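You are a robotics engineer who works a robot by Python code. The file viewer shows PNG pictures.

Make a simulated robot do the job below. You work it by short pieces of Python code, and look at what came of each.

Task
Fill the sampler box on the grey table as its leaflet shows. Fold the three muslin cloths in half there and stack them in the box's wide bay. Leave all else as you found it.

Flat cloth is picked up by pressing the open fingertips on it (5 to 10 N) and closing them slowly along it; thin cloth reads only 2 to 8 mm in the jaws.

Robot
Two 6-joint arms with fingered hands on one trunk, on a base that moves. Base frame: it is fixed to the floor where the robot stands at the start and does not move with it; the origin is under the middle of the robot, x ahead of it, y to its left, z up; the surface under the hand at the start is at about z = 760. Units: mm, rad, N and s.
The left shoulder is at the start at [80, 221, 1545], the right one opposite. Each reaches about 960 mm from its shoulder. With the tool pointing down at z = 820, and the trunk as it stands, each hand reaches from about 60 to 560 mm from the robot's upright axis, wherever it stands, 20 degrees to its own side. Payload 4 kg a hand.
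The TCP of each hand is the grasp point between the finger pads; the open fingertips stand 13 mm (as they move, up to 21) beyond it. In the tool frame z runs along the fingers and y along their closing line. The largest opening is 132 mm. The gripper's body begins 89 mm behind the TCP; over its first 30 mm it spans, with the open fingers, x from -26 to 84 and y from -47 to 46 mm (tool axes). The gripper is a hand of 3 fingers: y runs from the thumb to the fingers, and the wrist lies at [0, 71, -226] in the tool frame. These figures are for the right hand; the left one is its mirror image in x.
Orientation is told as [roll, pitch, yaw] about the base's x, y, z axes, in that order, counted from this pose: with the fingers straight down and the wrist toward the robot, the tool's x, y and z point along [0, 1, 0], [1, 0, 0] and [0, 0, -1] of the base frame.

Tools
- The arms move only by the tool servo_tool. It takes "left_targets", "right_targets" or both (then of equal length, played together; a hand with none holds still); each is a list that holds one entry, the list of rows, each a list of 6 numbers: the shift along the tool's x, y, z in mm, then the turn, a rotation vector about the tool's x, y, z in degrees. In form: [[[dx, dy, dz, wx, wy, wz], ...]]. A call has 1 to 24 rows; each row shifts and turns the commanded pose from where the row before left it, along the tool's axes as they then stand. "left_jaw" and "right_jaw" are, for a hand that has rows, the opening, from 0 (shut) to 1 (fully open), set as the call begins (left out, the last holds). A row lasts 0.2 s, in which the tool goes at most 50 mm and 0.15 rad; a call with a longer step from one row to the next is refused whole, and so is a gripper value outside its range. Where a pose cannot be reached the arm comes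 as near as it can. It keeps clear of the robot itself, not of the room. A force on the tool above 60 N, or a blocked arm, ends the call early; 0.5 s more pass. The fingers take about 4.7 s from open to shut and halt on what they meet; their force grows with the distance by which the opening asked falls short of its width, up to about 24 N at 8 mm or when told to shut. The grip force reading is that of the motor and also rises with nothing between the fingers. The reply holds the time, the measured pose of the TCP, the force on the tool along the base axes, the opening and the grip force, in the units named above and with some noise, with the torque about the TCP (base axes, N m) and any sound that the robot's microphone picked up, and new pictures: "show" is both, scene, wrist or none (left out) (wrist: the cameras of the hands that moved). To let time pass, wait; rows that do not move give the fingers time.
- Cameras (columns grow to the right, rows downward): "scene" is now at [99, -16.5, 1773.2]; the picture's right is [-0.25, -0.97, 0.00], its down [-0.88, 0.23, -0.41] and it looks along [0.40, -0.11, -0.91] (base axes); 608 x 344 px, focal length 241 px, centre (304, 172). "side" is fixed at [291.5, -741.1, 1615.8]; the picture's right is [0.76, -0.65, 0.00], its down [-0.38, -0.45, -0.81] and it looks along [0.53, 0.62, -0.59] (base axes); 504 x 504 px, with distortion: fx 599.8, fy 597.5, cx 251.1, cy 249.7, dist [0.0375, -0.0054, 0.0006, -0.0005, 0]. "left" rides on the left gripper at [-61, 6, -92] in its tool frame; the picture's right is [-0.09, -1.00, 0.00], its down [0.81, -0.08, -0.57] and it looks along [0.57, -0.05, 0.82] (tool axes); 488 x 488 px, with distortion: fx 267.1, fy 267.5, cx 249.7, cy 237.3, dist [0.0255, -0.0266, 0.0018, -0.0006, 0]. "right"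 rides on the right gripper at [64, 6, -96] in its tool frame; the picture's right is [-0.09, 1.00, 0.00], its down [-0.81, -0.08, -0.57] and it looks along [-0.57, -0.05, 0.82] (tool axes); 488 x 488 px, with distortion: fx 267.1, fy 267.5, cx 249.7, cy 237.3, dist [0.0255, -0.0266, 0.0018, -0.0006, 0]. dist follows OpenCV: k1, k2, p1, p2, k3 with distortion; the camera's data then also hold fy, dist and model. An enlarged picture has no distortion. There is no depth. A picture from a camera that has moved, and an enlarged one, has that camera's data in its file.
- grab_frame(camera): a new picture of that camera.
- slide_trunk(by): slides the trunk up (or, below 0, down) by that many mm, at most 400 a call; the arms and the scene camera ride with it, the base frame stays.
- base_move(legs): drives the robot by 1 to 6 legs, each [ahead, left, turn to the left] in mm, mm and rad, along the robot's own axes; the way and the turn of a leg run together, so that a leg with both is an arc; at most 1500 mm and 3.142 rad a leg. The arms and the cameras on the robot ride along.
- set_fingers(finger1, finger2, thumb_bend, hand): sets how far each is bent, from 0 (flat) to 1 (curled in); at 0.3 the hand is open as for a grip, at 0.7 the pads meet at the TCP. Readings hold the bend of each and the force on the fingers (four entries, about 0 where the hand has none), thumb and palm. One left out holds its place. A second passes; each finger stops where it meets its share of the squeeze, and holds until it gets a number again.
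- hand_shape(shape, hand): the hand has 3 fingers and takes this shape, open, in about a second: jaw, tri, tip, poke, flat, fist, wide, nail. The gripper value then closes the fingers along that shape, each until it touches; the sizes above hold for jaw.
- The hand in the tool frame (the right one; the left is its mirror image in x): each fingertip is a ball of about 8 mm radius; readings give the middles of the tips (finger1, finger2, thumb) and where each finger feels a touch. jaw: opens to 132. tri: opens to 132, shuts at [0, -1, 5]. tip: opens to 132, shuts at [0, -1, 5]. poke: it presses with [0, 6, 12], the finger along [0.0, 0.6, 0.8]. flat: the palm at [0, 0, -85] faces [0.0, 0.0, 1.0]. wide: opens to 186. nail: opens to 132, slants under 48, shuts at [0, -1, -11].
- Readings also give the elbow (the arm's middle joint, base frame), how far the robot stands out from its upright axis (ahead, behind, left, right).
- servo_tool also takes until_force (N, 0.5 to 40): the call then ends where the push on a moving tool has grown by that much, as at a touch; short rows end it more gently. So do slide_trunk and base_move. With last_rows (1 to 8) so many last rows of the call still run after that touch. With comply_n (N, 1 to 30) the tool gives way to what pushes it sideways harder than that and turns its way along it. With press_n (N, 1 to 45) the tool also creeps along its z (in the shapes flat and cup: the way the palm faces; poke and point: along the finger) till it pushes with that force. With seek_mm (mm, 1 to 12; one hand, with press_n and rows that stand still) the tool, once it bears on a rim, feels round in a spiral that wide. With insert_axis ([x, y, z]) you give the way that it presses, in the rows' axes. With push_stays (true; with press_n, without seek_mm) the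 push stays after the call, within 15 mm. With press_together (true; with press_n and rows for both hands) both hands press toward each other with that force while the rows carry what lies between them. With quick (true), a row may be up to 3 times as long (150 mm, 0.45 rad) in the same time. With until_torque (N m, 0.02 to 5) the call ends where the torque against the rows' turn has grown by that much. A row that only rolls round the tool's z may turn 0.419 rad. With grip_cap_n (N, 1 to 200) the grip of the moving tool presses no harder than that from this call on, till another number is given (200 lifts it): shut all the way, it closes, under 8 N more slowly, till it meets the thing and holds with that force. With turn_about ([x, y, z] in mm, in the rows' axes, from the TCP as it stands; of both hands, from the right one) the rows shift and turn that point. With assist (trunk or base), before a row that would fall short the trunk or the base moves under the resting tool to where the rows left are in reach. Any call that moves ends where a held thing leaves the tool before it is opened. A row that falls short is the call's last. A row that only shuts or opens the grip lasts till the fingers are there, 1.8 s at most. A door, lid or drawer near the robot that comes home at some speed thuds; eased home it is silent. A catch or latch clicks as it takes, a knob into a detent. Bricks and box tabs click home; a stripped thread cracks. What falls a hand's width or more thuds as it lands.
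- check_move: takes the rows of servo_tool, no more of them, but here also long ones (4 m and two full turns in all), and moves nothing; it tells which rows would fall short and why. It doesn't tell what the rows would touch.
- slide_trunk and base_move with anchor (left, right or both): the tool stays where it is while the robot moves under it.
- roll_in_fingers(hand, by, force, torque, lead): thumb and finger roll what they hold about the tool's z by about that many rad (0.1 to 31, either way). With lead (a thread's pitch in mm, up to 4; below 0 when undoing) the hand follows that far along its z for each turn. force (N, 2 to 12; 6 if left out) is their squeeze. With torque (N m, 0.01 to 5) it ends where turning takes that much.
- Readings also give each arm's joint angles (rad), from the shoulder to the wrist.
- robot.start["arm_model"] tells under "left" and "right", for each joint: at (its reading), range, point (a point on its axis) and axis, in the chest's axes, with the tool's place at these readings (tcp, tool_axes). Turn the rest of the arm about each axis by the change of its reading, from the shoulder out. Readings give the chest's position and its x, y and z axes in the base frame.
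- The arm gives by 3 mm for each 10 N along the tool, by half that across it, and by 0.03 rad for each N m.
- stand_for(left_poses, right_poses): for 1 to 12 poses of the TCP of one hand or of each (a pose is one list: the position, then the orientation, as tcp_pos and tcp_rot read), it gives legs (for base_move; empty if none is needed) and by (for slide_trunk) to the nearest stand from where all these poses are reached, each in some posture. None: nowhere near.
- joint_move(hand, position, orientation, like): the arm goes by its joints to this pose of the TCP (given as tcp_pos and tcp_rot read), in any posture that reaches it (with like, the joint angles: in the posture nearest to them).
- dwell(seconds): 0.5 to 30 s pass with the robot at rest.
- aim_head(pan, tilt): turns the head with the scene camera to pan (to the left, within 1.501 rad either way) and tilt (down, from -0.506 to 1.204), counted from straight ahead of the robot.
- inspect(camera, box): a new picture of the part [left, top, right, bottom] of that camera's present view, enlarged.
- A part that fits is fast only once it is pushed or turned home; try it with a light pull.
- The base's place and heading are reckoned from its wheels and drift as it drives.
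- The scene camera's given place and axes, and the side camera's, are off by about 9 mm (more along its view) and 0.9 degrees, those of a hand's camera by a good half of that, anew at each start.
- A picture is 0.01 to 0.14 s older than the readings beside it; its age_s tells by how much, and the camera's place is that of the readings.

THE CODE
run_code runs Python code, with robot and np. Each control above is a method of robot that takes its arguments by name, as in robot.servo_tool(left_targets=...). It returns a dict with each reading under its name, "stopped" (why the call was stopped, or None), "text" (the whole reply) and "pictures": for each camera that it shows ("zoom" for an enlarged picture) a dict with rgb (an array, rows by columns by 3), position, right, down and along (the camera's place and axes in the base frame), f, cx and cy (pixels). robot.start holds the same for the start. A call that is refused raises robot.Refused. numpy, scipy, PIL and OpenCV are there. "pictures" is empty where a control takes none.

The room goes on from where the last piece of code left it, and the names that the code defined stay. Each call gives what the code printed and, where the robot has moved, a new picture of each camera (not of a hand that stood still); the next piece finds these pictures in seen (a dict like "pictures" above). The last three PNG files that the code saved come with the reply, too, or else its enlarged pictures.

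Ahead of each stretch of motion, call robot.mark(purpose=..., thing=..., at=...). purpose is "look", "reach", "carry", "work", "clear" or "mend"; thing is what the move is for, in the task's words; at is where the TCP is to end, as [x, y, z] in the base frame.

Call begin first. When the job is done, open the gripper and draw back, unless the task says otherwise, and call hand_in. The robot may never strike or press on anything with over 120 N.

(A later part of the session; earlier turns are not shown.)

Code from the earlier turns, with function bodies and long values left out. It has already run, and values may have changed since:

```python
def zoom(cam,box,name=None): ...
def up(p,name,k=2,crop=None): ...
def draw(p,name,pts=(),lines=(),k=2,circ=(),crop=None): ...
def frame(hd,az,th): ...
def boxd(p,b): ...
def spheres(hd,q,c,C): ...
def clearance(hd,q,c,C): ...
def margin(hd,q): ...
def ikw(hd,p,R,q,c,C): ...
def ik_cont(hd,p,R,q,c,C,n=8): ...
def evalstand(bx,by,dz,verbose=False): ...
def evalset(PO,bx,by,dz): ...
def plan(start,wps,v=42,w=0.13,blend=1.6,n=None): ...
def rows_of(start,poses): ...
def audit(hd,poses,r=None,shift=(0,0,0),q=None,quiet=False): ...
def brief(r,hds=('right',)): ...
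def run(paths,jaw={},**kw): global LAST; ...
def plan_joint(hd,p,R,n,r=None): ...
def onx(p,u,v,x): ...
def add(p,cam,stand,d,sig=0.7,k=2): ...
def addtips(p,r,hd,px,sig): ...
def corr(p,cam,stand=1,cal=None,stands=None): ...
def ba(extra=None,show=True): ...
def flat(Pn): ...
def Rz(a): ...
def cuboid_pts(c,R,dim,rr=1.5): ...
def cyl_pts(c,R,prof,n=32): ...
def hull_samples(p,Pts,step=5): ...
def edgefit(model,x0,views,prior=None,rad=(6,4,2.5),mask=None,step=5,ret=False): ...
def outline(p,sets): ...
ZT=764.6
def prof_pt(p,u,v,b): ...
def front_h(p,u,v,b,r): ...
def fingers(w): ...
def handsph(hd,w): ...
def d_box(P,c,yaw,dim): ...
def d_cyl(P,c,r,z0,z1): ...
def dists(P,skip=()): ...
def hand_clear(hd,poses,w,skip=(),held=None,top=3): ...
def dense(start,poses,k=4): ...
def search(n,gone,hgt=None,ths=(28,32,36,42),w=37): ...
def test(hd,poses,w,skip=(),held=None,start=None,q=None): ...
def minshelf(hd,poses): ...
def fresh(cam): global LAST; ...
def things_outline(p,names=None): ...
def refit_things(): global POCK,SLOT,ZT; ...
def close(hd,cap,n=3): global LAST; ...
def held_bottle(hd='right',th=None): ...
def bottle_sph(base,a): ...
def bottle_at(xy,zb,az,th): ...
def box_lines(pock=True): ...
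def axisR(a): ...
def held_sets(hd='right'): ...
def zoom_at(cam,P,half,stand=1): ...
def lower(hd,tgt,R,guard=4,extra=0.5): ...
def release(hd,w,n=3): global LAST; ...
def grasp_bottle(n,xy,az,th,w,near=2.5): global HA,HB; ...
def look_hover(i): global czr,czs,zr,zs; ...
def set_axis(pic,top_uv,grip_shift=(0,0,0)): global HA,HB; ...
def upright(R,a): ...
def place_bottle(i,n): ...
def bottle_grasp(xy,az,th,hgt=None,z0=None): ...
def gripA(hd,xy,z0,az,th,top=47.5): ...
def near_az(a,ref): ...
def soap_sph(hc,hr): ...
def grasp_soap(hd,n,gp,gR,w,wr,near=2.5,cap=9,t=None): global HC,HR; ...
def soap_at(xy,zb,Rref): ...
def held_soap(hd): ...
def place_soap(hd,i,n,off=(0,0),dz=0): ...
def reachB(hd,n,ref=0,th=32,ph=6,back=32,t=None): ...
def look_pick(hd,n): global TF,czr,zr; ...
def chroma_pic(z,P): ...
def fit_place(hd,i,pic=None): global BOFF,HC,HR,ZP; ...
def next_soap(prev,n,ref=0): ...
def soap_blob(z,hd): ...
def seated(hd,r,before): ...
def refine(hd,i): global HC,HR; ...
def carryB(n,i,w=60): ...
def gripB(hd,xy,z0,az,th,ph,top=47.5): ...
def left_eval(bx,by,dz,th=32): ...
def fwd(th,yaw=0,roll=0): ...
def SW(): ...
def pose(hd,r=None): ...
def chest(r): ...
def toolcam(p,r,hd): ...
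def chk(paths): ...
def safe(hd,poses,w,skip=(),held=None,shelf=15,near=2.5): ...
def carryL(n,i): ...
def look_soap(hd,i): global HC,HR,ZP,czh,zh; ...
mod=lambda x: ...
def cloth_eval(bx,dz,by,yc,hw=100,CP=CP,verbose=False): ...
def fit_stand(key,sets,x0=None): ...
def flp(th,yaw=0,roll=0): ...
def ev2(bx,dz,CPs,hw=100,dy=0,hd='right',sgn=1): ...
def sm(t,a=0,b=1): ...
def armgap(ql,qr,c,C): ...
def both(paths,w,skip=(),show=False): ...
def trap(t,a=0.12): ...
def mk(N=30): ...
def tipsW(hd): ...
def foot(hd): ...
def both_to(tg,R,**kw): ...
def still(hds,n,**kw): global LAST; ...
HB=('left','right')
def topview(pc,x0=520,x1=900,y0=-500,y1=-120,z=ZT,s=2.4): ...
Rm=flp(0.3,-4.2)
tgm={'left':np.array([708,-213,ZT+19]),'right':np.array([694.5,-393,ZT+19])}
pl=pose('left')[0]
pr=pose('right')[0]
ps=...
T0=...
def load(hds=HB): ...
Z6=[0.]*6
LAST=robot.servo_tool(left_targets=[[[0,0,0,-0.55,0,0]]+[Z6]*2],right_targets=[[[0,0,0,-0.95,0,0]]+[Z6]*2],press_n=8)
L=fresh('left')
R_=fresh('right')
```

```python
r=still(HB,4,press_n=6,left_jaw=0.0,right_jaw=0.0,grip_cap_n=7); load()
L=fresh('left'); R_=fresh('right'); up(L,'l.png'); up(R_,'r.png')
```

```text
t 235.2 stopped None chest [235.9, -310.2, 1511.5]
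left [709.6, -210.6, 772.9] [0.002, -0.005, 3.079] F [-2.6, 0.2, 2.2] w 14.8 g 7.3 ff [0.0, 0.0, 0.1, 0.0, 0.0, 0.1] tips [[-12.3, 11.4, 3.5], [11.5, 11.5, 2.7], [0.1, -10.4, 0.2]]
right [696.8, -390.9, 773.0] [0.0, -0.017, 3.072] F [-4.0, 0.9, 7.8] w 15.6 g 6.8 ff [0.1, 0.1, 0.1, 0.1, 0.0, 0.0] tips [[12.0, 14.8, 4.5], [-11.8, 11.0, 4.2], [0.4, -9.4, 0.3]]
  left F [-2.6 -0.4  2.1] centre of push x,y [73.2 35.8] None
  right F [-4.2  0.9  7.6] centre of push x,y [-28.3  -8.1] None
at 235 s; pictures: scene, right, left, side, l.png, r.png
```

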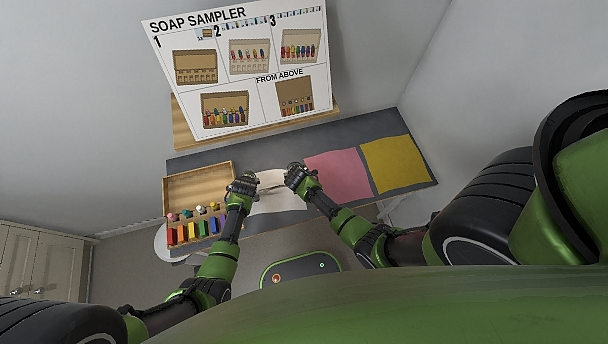

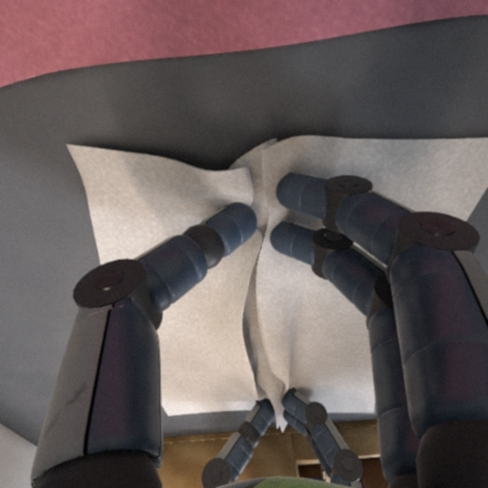

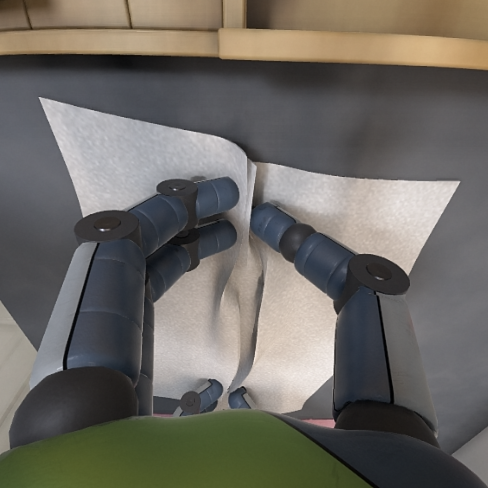

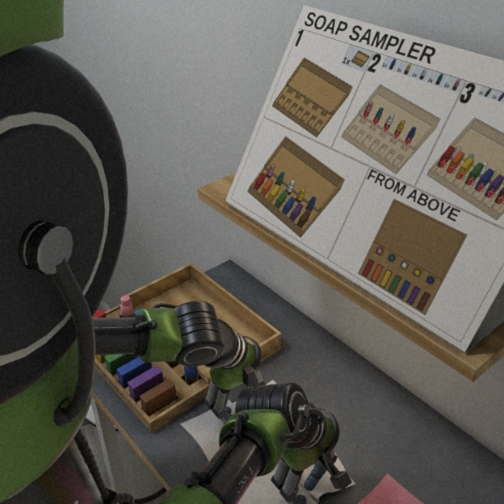

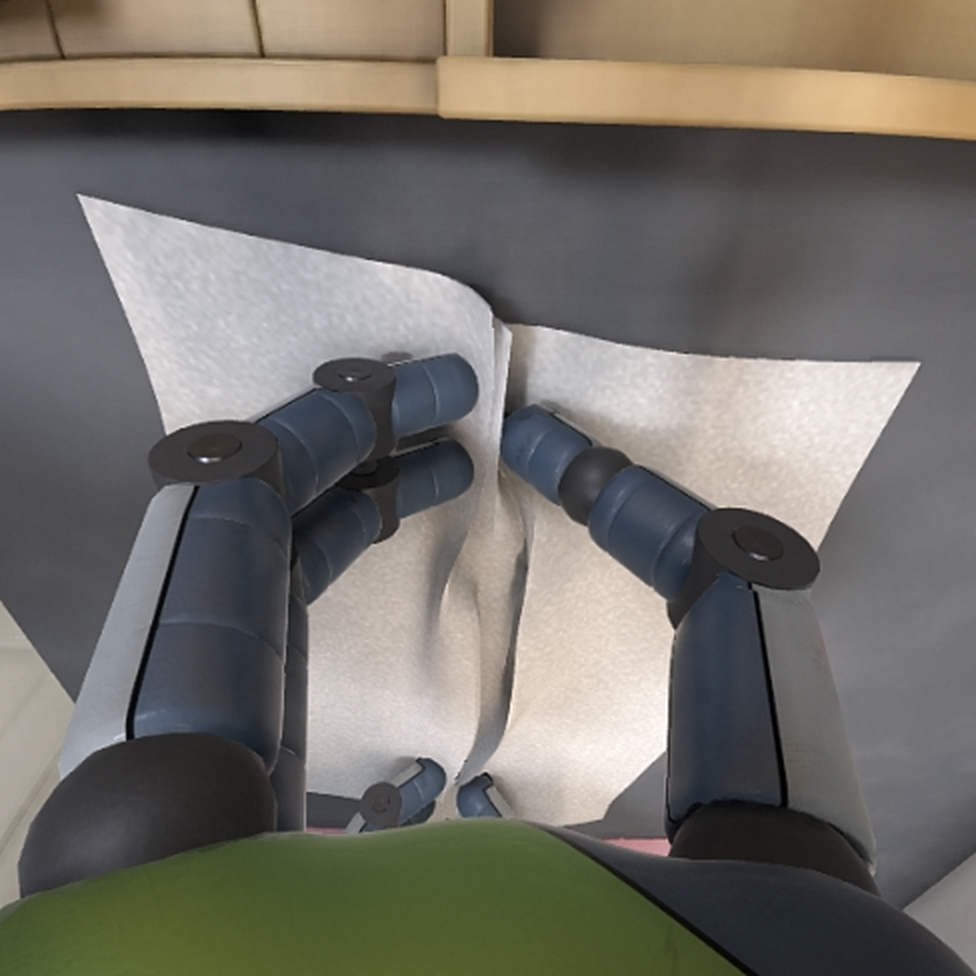

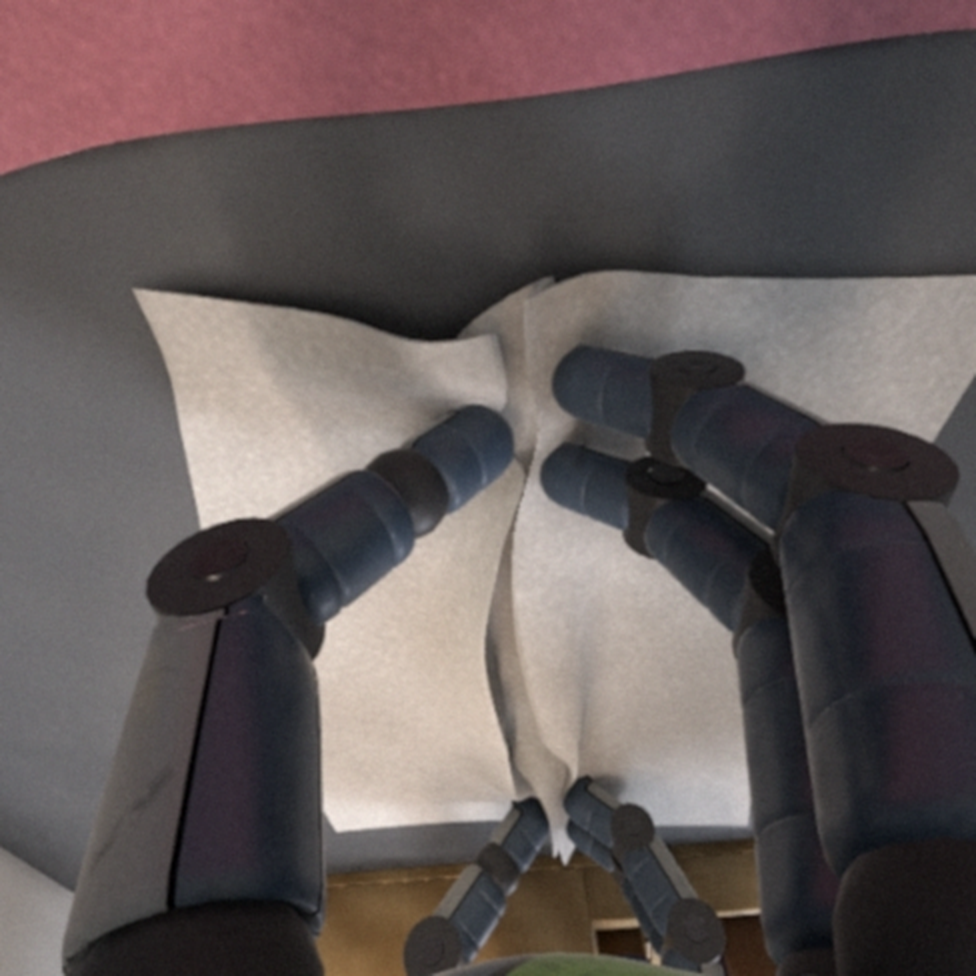

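```python
robot.mark(purpose='work',thing='white muslin cloth',at=[705,-303,ZT+135])
ps={}
for hd in HB:
    p=pose(hd)[0]; ps[hd]=plan(pose(hd),[(p+[0,0,16],flp(0,-4.2),8),(np.array([p[0]+3,p[1],ZT+135]),flp(6,-4.2),18)],blend=1.5,n=10)
if both(ps,15,skip=('table',)): run(ps)
L=fresh('left'); R_=fresh('right'); up(L,'l.png'); up(R_,'r.png')
z=zoom('side',[150,330,390,504]); up(z,'a.png')
```

```text
rows 10 ikerr 0.0 margin 0.25 dq 0.07 armgap 65 {'shelf': 62, 'leaf': 82, 'wall': 225, 'wallR': 386}
   left step 17.0 1.0 [('blue bottle', 39.9), ('box low', 40.2), ('box R', 45.2)]
   right step 17.0 1.0 [('box R', 213.5), ('box low', 218.0), ('wall', 220.9)]
   check_move True
t 236.8 stopped stopped in row 5 (right hand): the held thing left the tool; the commanded pose is now the measured one chest [237.6, -310.3, 1511.5]
left [711.6, -211.1, 820.0] [0.002, 0.033, 3.07] F [-0.6, -0.2, -0.2] w 8.4 g 6.7 ff [0.0, 0.1, 0.1, 0.1, 0.0, 0.0] tips [[-11.4, 9.3, 4.0], [11.5, 9.4, 3.1], [-0.7, -7.7, 2.1]]
right [698.3, -391.2, 818.6] [0.0, 0.03, 3.072] F [0.5, -0.4, -0.6] w 0.0 g 5.3 ff [0.1, 0.0, 0.0, 0.0, 0.0, 0.0] tips [[12.4, 6.7, 5.9], [-12.4, 4.9, 4.8], [0.5, -6.9, 3.9]]
  > stopped in row 5 (right hand): the held thing left the tool; the commanded pose is now the measured one
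  err left [ -1.   -0.5 -76.2] [ 0.2  4.1 -0.3]
  err right [ -1.5  -0.3 -77.6] [ 0.3  4.3 -0.1]
at 237 s; pictures: scene, right, left, side, l.png, r.png, a.png
```

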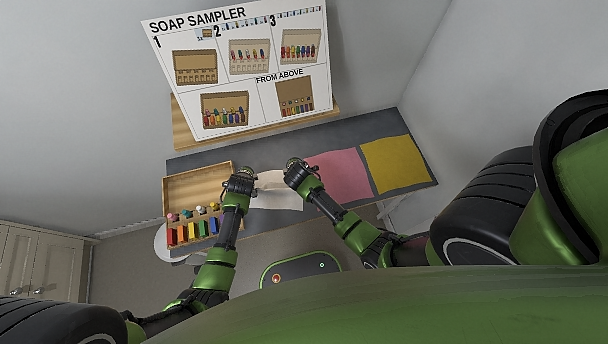

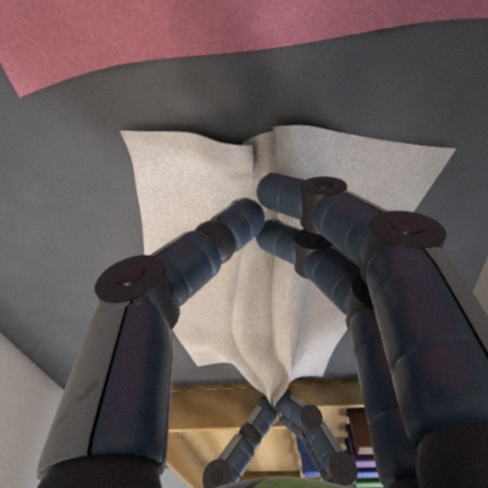

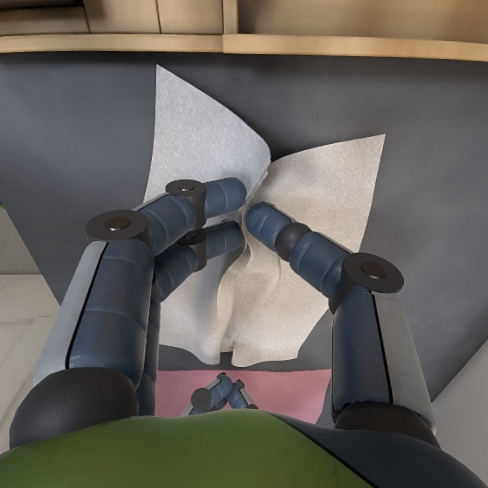

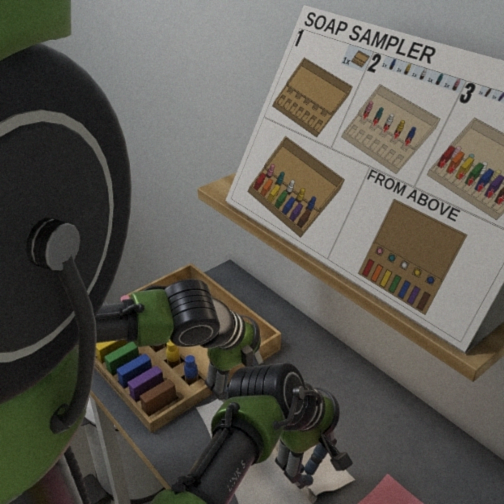

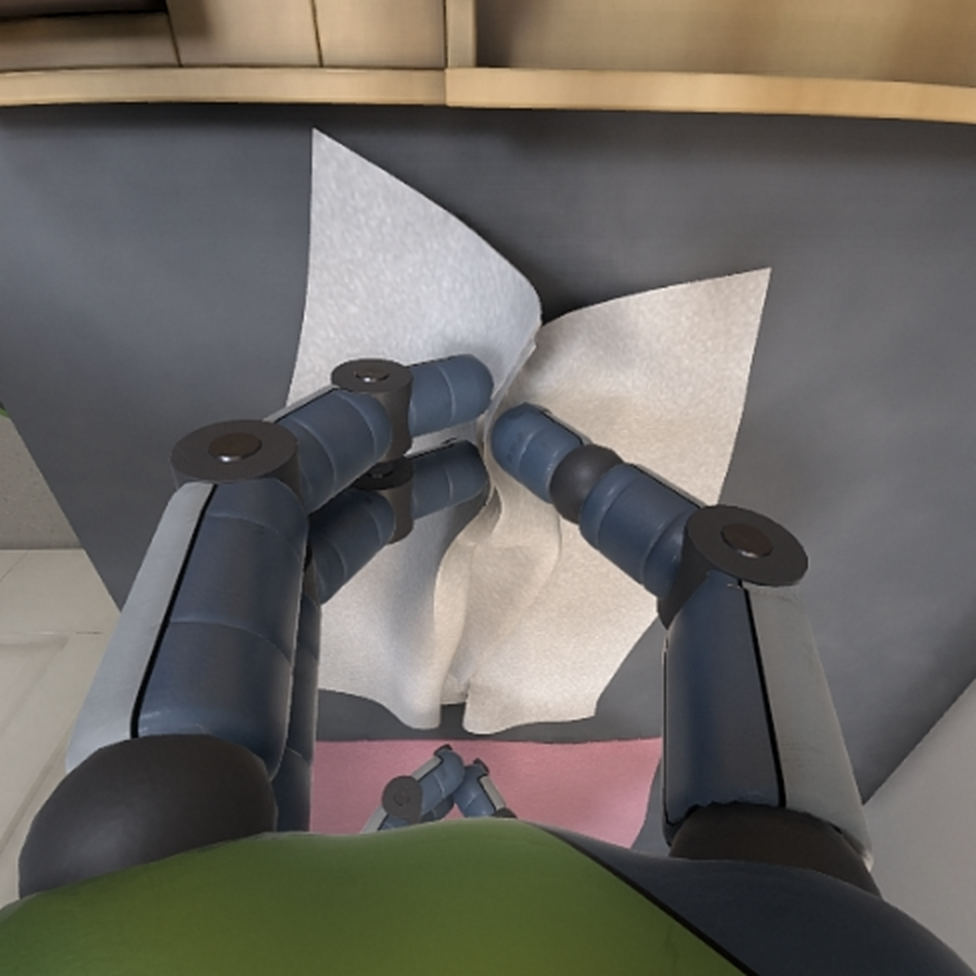

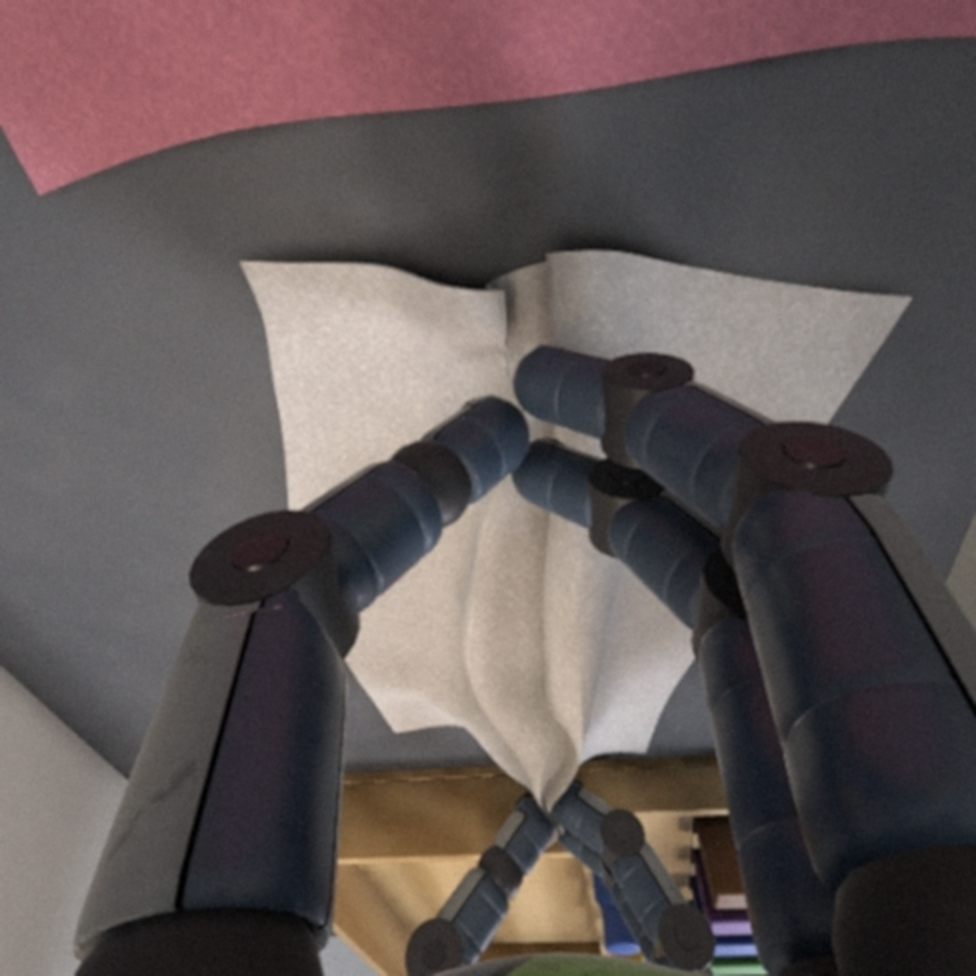

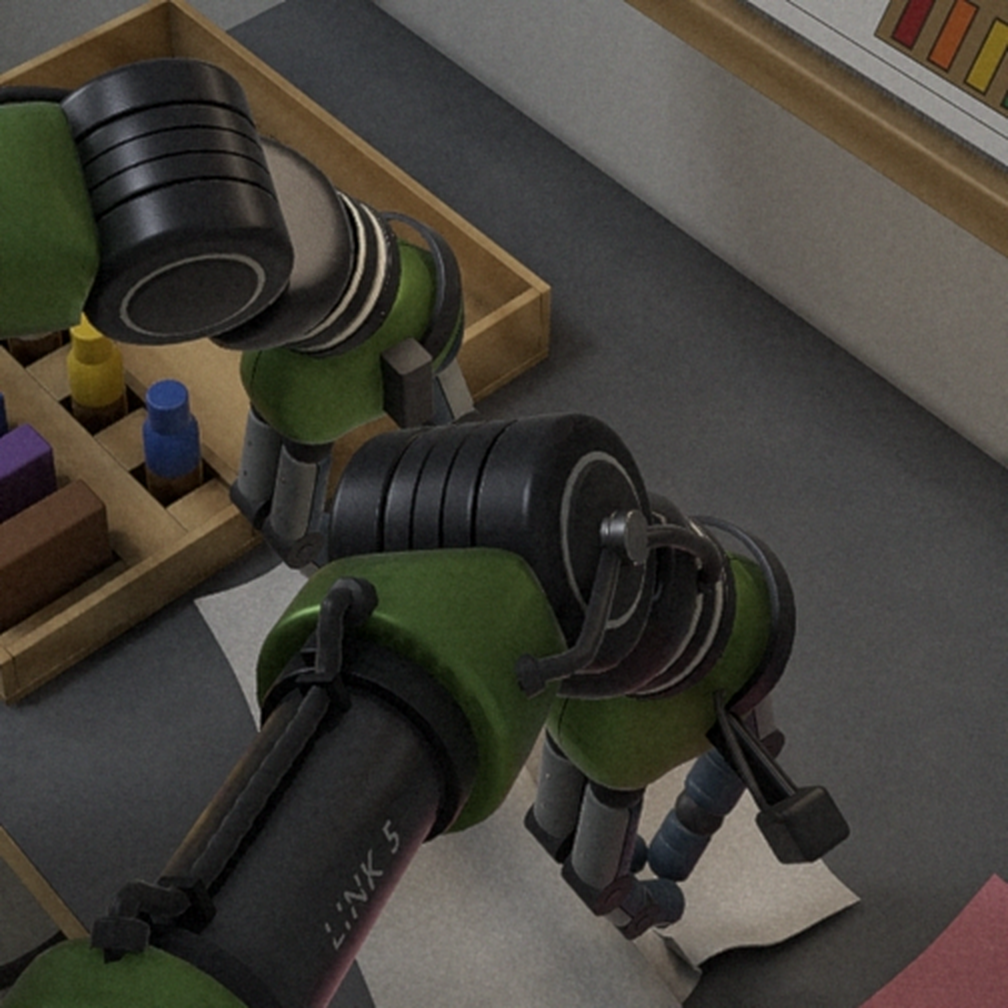

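```python
zz,zc=zoom_at('scene',[700,-300,ZT],45,3); topview(zc).save('t.png')
topview(corr(L,'left',3),x0=560,x1=860,y0=-460,y1=-130,s=3).save('a.png')
topview(corr(R_,'right',3),x0=560,x1=860,y0=-460,y1=-130,s=3).save('b.png')
```

```text
at 237 s; pictures: t.png, a.png, b.png
```

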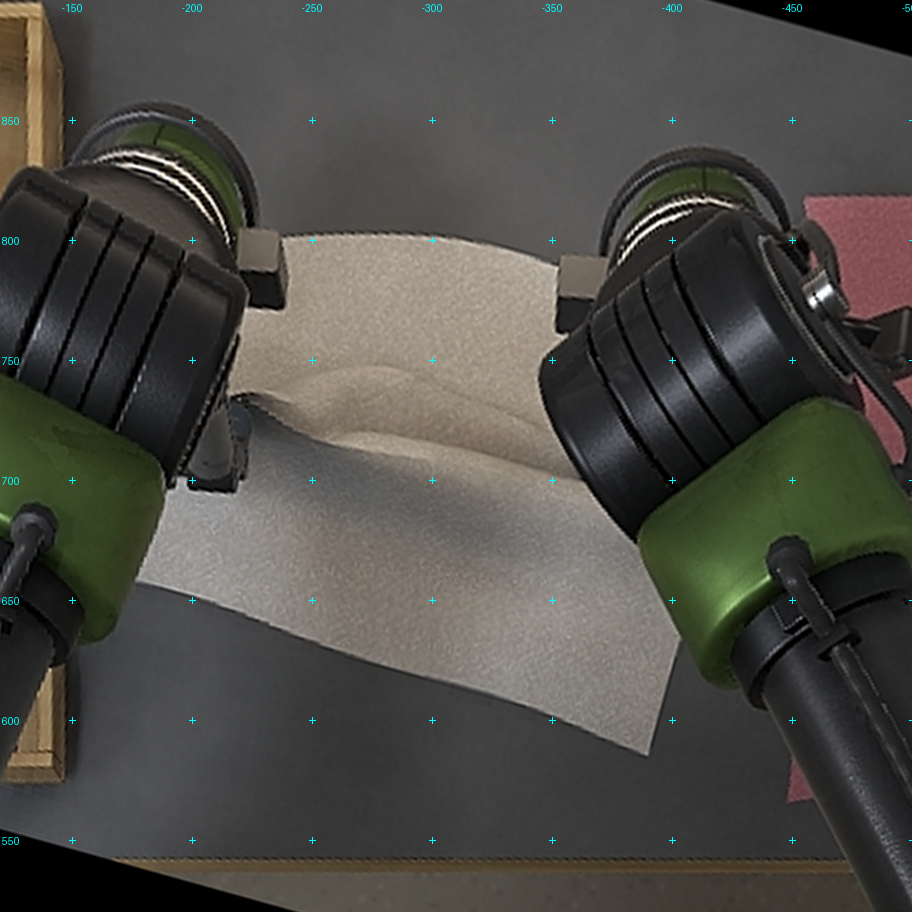

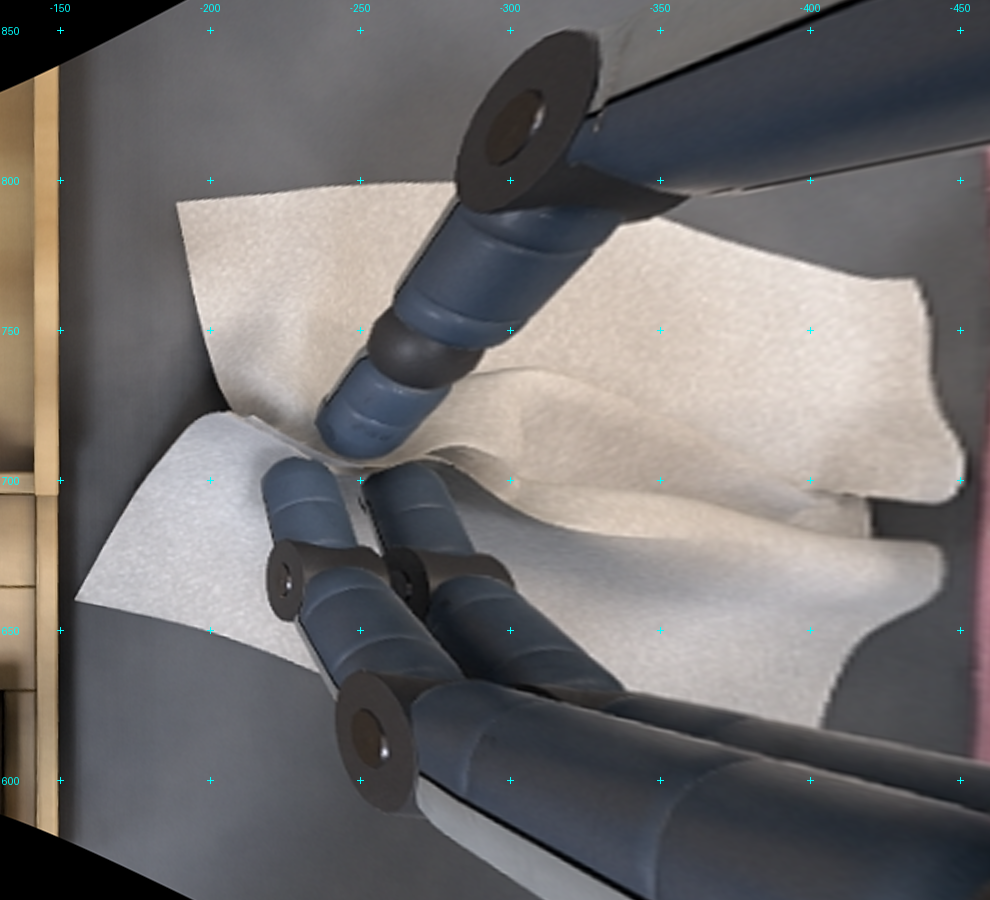

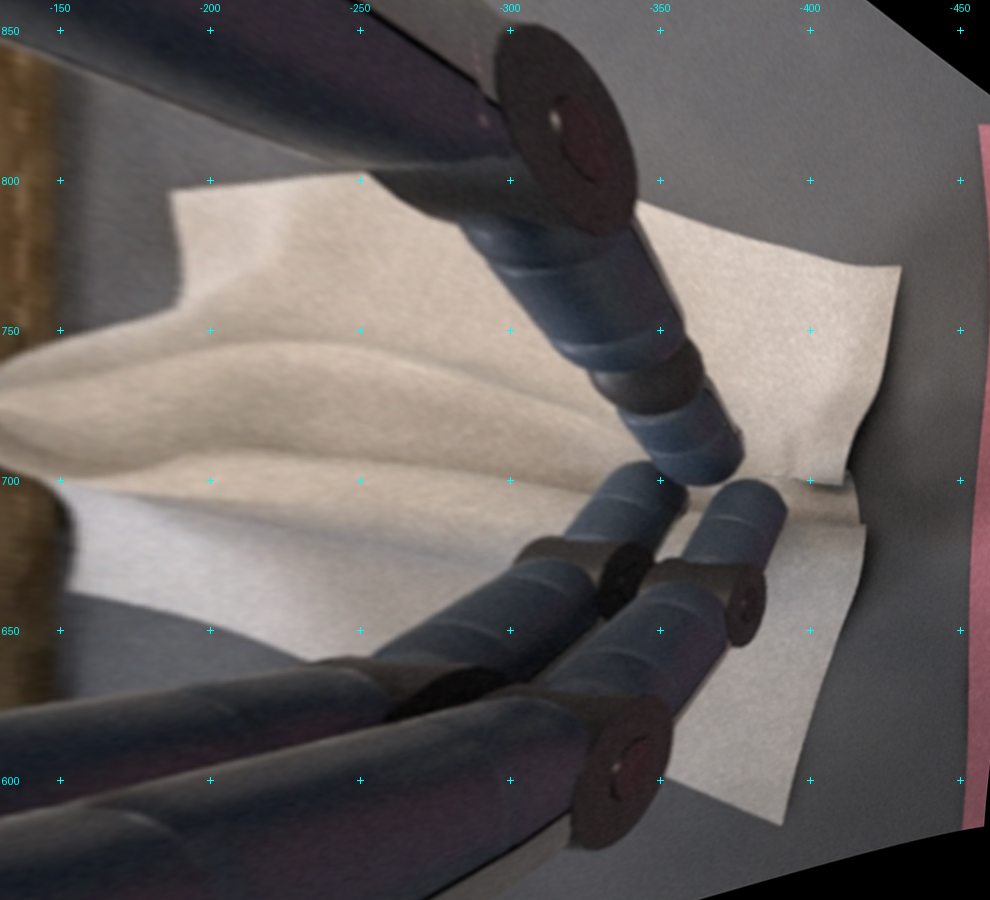

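```python
robot.mark(purpose='mend',thing='white muslin cloth',at=[792,-308,ZT+25])
Rd=flp(24,-4)
td={'left':np.array([801,-218,ZT+36]),'right':np.array([782,-398,ZT+36])}
pl=pose('left'); pr=pose('right')
ps={'left':[(pl[0],pl[1])]*3+plan(pl,[(pl[0]+[8,0,14],flp(5,-4),12),(np.array([775,-217,ZT+66]),flp(18,-4)),(td['left'],Rd,16)],v=26,blend=1.4,n=8),
    'right':plan(pr,[(np.array([750,-396,ZT+58]),flp(14,-4)),(td['right'],Rd)],v=20,blend=1.6,n=11)}
dr={'left':np.array([918,-212,ZT+25]),'right':np.array([905,-394,ZT+25])}
both({hd:ps[hd]+plan(ps[hd][-1],[(dr[hd],Rd)],v=20) for hd in HB},44,skip=('table',))
if both(ps,44): run(ps,jaw={'left':44/132,'right':44/132})
L=fresh('left'); R_=fresh('right'); draw(corr(L,'left',3),'l.png',pts=foot('left')); draw(corr(R_,'right',3),'r.png',pts=foot('right'))
zz,zc=zoom_at('scene',[700,-300,ZT],45,3); topview(zc).save('t.png')
```

```text
rows 19 ikerr 0.0 margin 0.28 dq 0.32 armgap 65 {'shelf': 55, 'leaf': 75, 'wall': 59, 'wallR': 396}
   left step 24.2 5.4 [('wall', 19.7), ('box R', 38.3), ('box back', 38.8)]
   right step 19.4 2.9 [('wall', 32.7), ('box back', 212.2), ('box R', 212.5)]
   check_move True
rows 11 ikerr 0.0 margin 0.28 dq 0.26 armgap 65 {'shelf': 87, 'leaf': 106, 'wall': 176, 'wallR': 396}
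   left step 24.2 5.4 [('table', 10.9), ('box R', 45.2), ('box low', 49.0)]
   right step 11.5 2.9 [('table', 10.9), ('wall', 155.7), ('box R', 219.9)]
   check_move True
t 239.6 stopped None chest [238.2, -310.4, 1511.5]
left [803.5, -215.7, 797.1] [-0.002, 0.419, 3.079] F [-0.7, 0.5, 0.0] w 43.5 g 0.0 ff [0.1, 0.0, 0.0, 0.1, 0.0, 0.0] tips [[-11.8, 30.0, 4.5], [12.6, 30.1, 5.1], [-0.1, -30.7, 4.4]]
right [785.6, -395.9, 797.5] [-0.003, 0.419, 3.077] F [0.7, -0.3, 1.0] w 43.7 g 0.0 ff [0.1, 0.1, 0.0, 0.0, 0.0, 0.1] tips [[11.8, 29.4, 4.8], [-12.0, 29.7, 3.9], [-0.9, -30.4, 4.3]]
  err left [-0.3 -0.2 -0.1] [ 0.1 -0.   0.1]
  err right [-0.2 -0.3  0.3] [ 0.2 -0.   0. ]
at 240 s; pictures: scene, right, left, side, l.png, r.png, t.png
```

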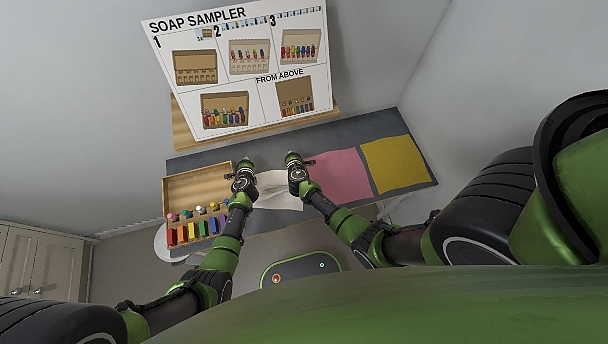

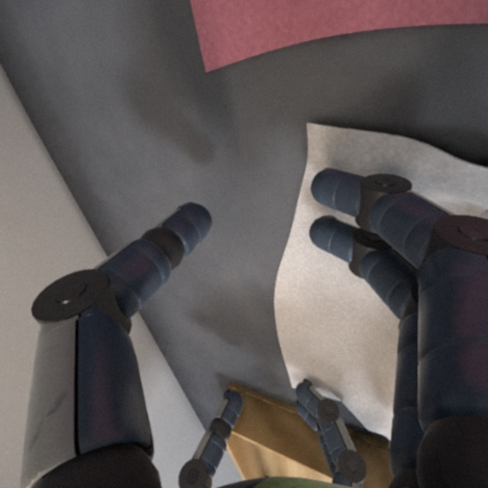

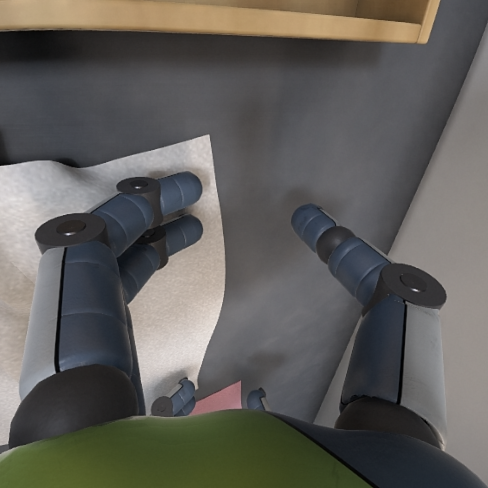

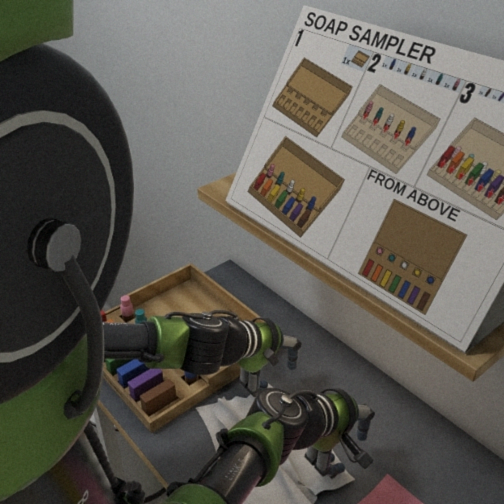

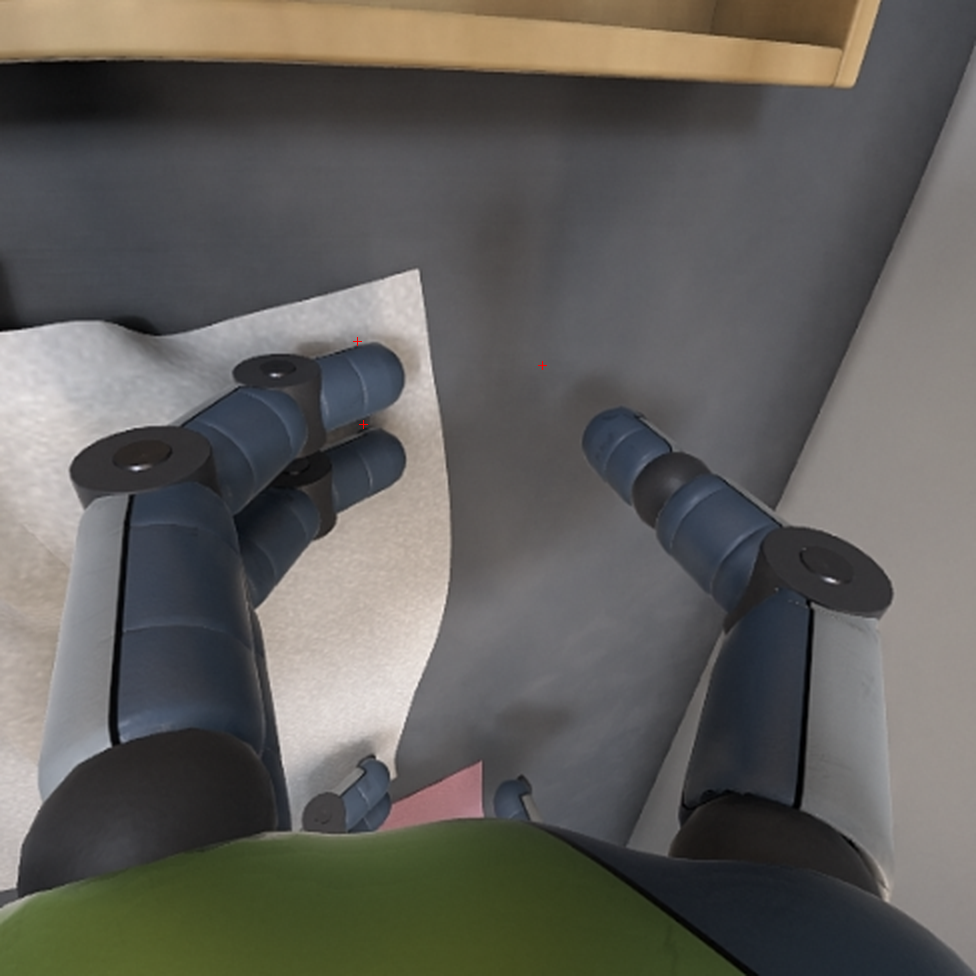

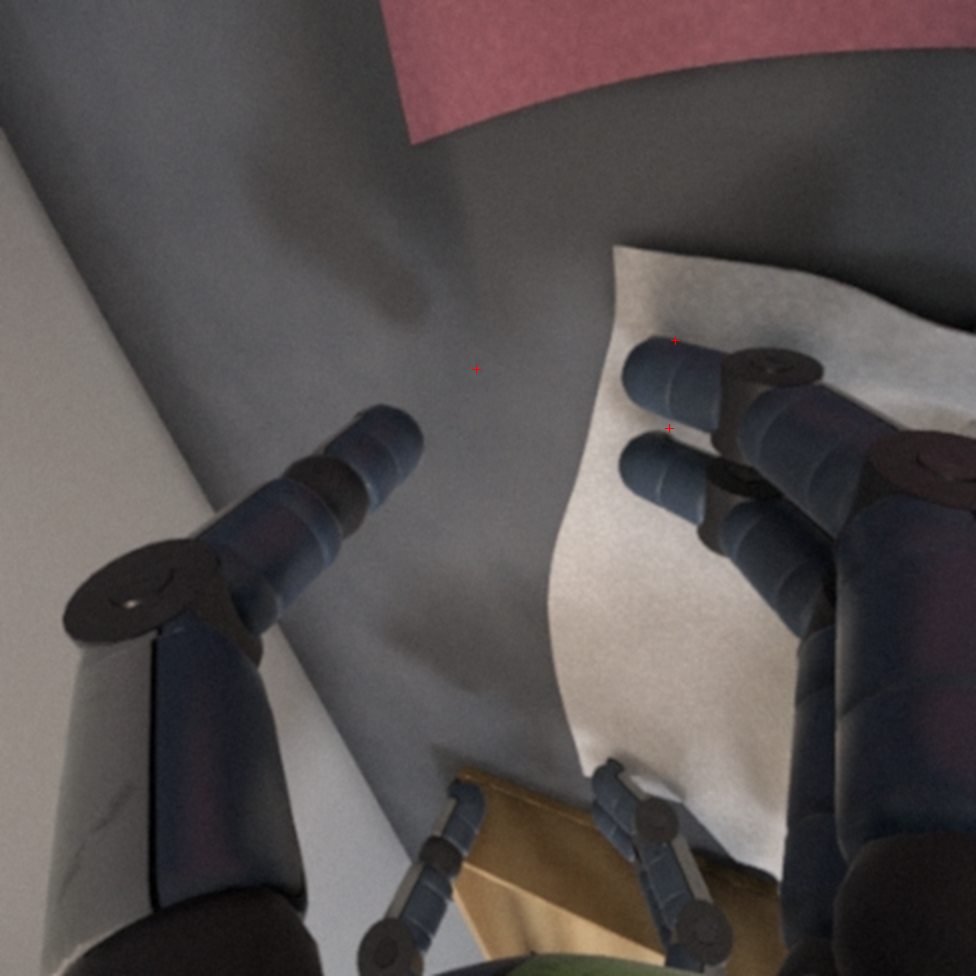

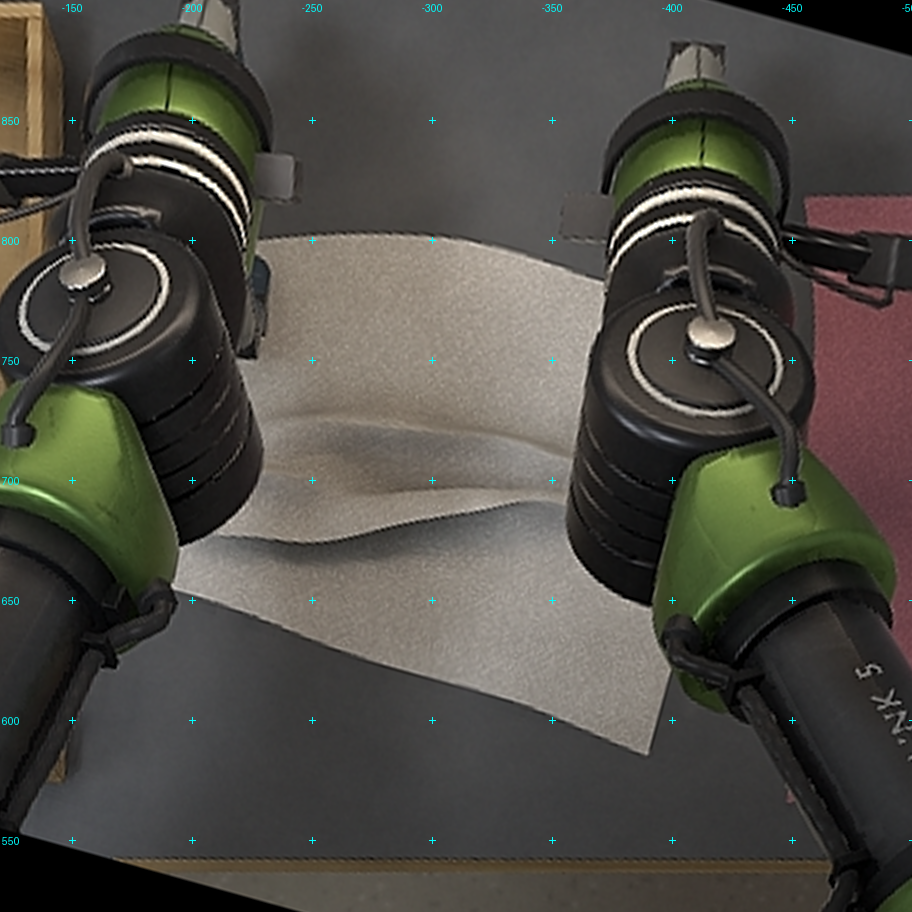

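```python
ps={}
for hd,d in (('left',[112,5,0]),('right',[114,3,0])):
    p,R=pose(hd); p1=p+[-4,0,0]
    ps[hd]=[(p+[-2,0,0],R)]+[(p1,R)]*4+plan((p1,R),[(p1+d,R)],v=12,blend=1.5)
run(ps,press_n=4)
L=fresh('left'); R_=fresh('right'); 
zz,zc=zoom_at('scene',[740,-300,ZT],45,3); topview(zc,x0=560,x1=940).save('t.png')
topview(corr(L,'left',3),x0=600,x1=940,y0=-460,y1=-130,s=3).save('a.png')
topview(corr(R_,'right',3),x0=600,x1=940,y0=-460,y1=-130,s=3).save('b.png')
```

```text
t 243.7 stopped None chest [239.8, -310.3, 1511.5]
left [917.1, -210.8, 786.7] [-0.002, 0.419, 3.08] F [-1.1, 0.7, -0.3] w 43.7 g 0.1 ff [0.1, 0.1, 0.1, 0.0, 0.0, 0.0] tips [[-11.8, 30.0, 4.5], [12.6, 30.1, 5.1], [-0.1, -30.7, 4.4]]
right [900.6, -391.8, 788.1] [-0.003, 0.419, 3.077] F [1.2, -0.5, 0.4] w 43.7 g 0.1 ff [0.0, 0.0, 0.0, 0.0, 0.0, 0.0] tips [[11.8, 29.4, 4.8], [-12.0, 29.7, 3.9], [-0.9, -30.4, 4.3]]
  err left [  5.6  -0.8 -10.4] [ 0.  -0.   0.1]
  err right [ 5.   0.4 -9.4] [-0. -0. -0.]
at 244 s; pictures: scene, right, left, side, t.png, a.png, b.png
```

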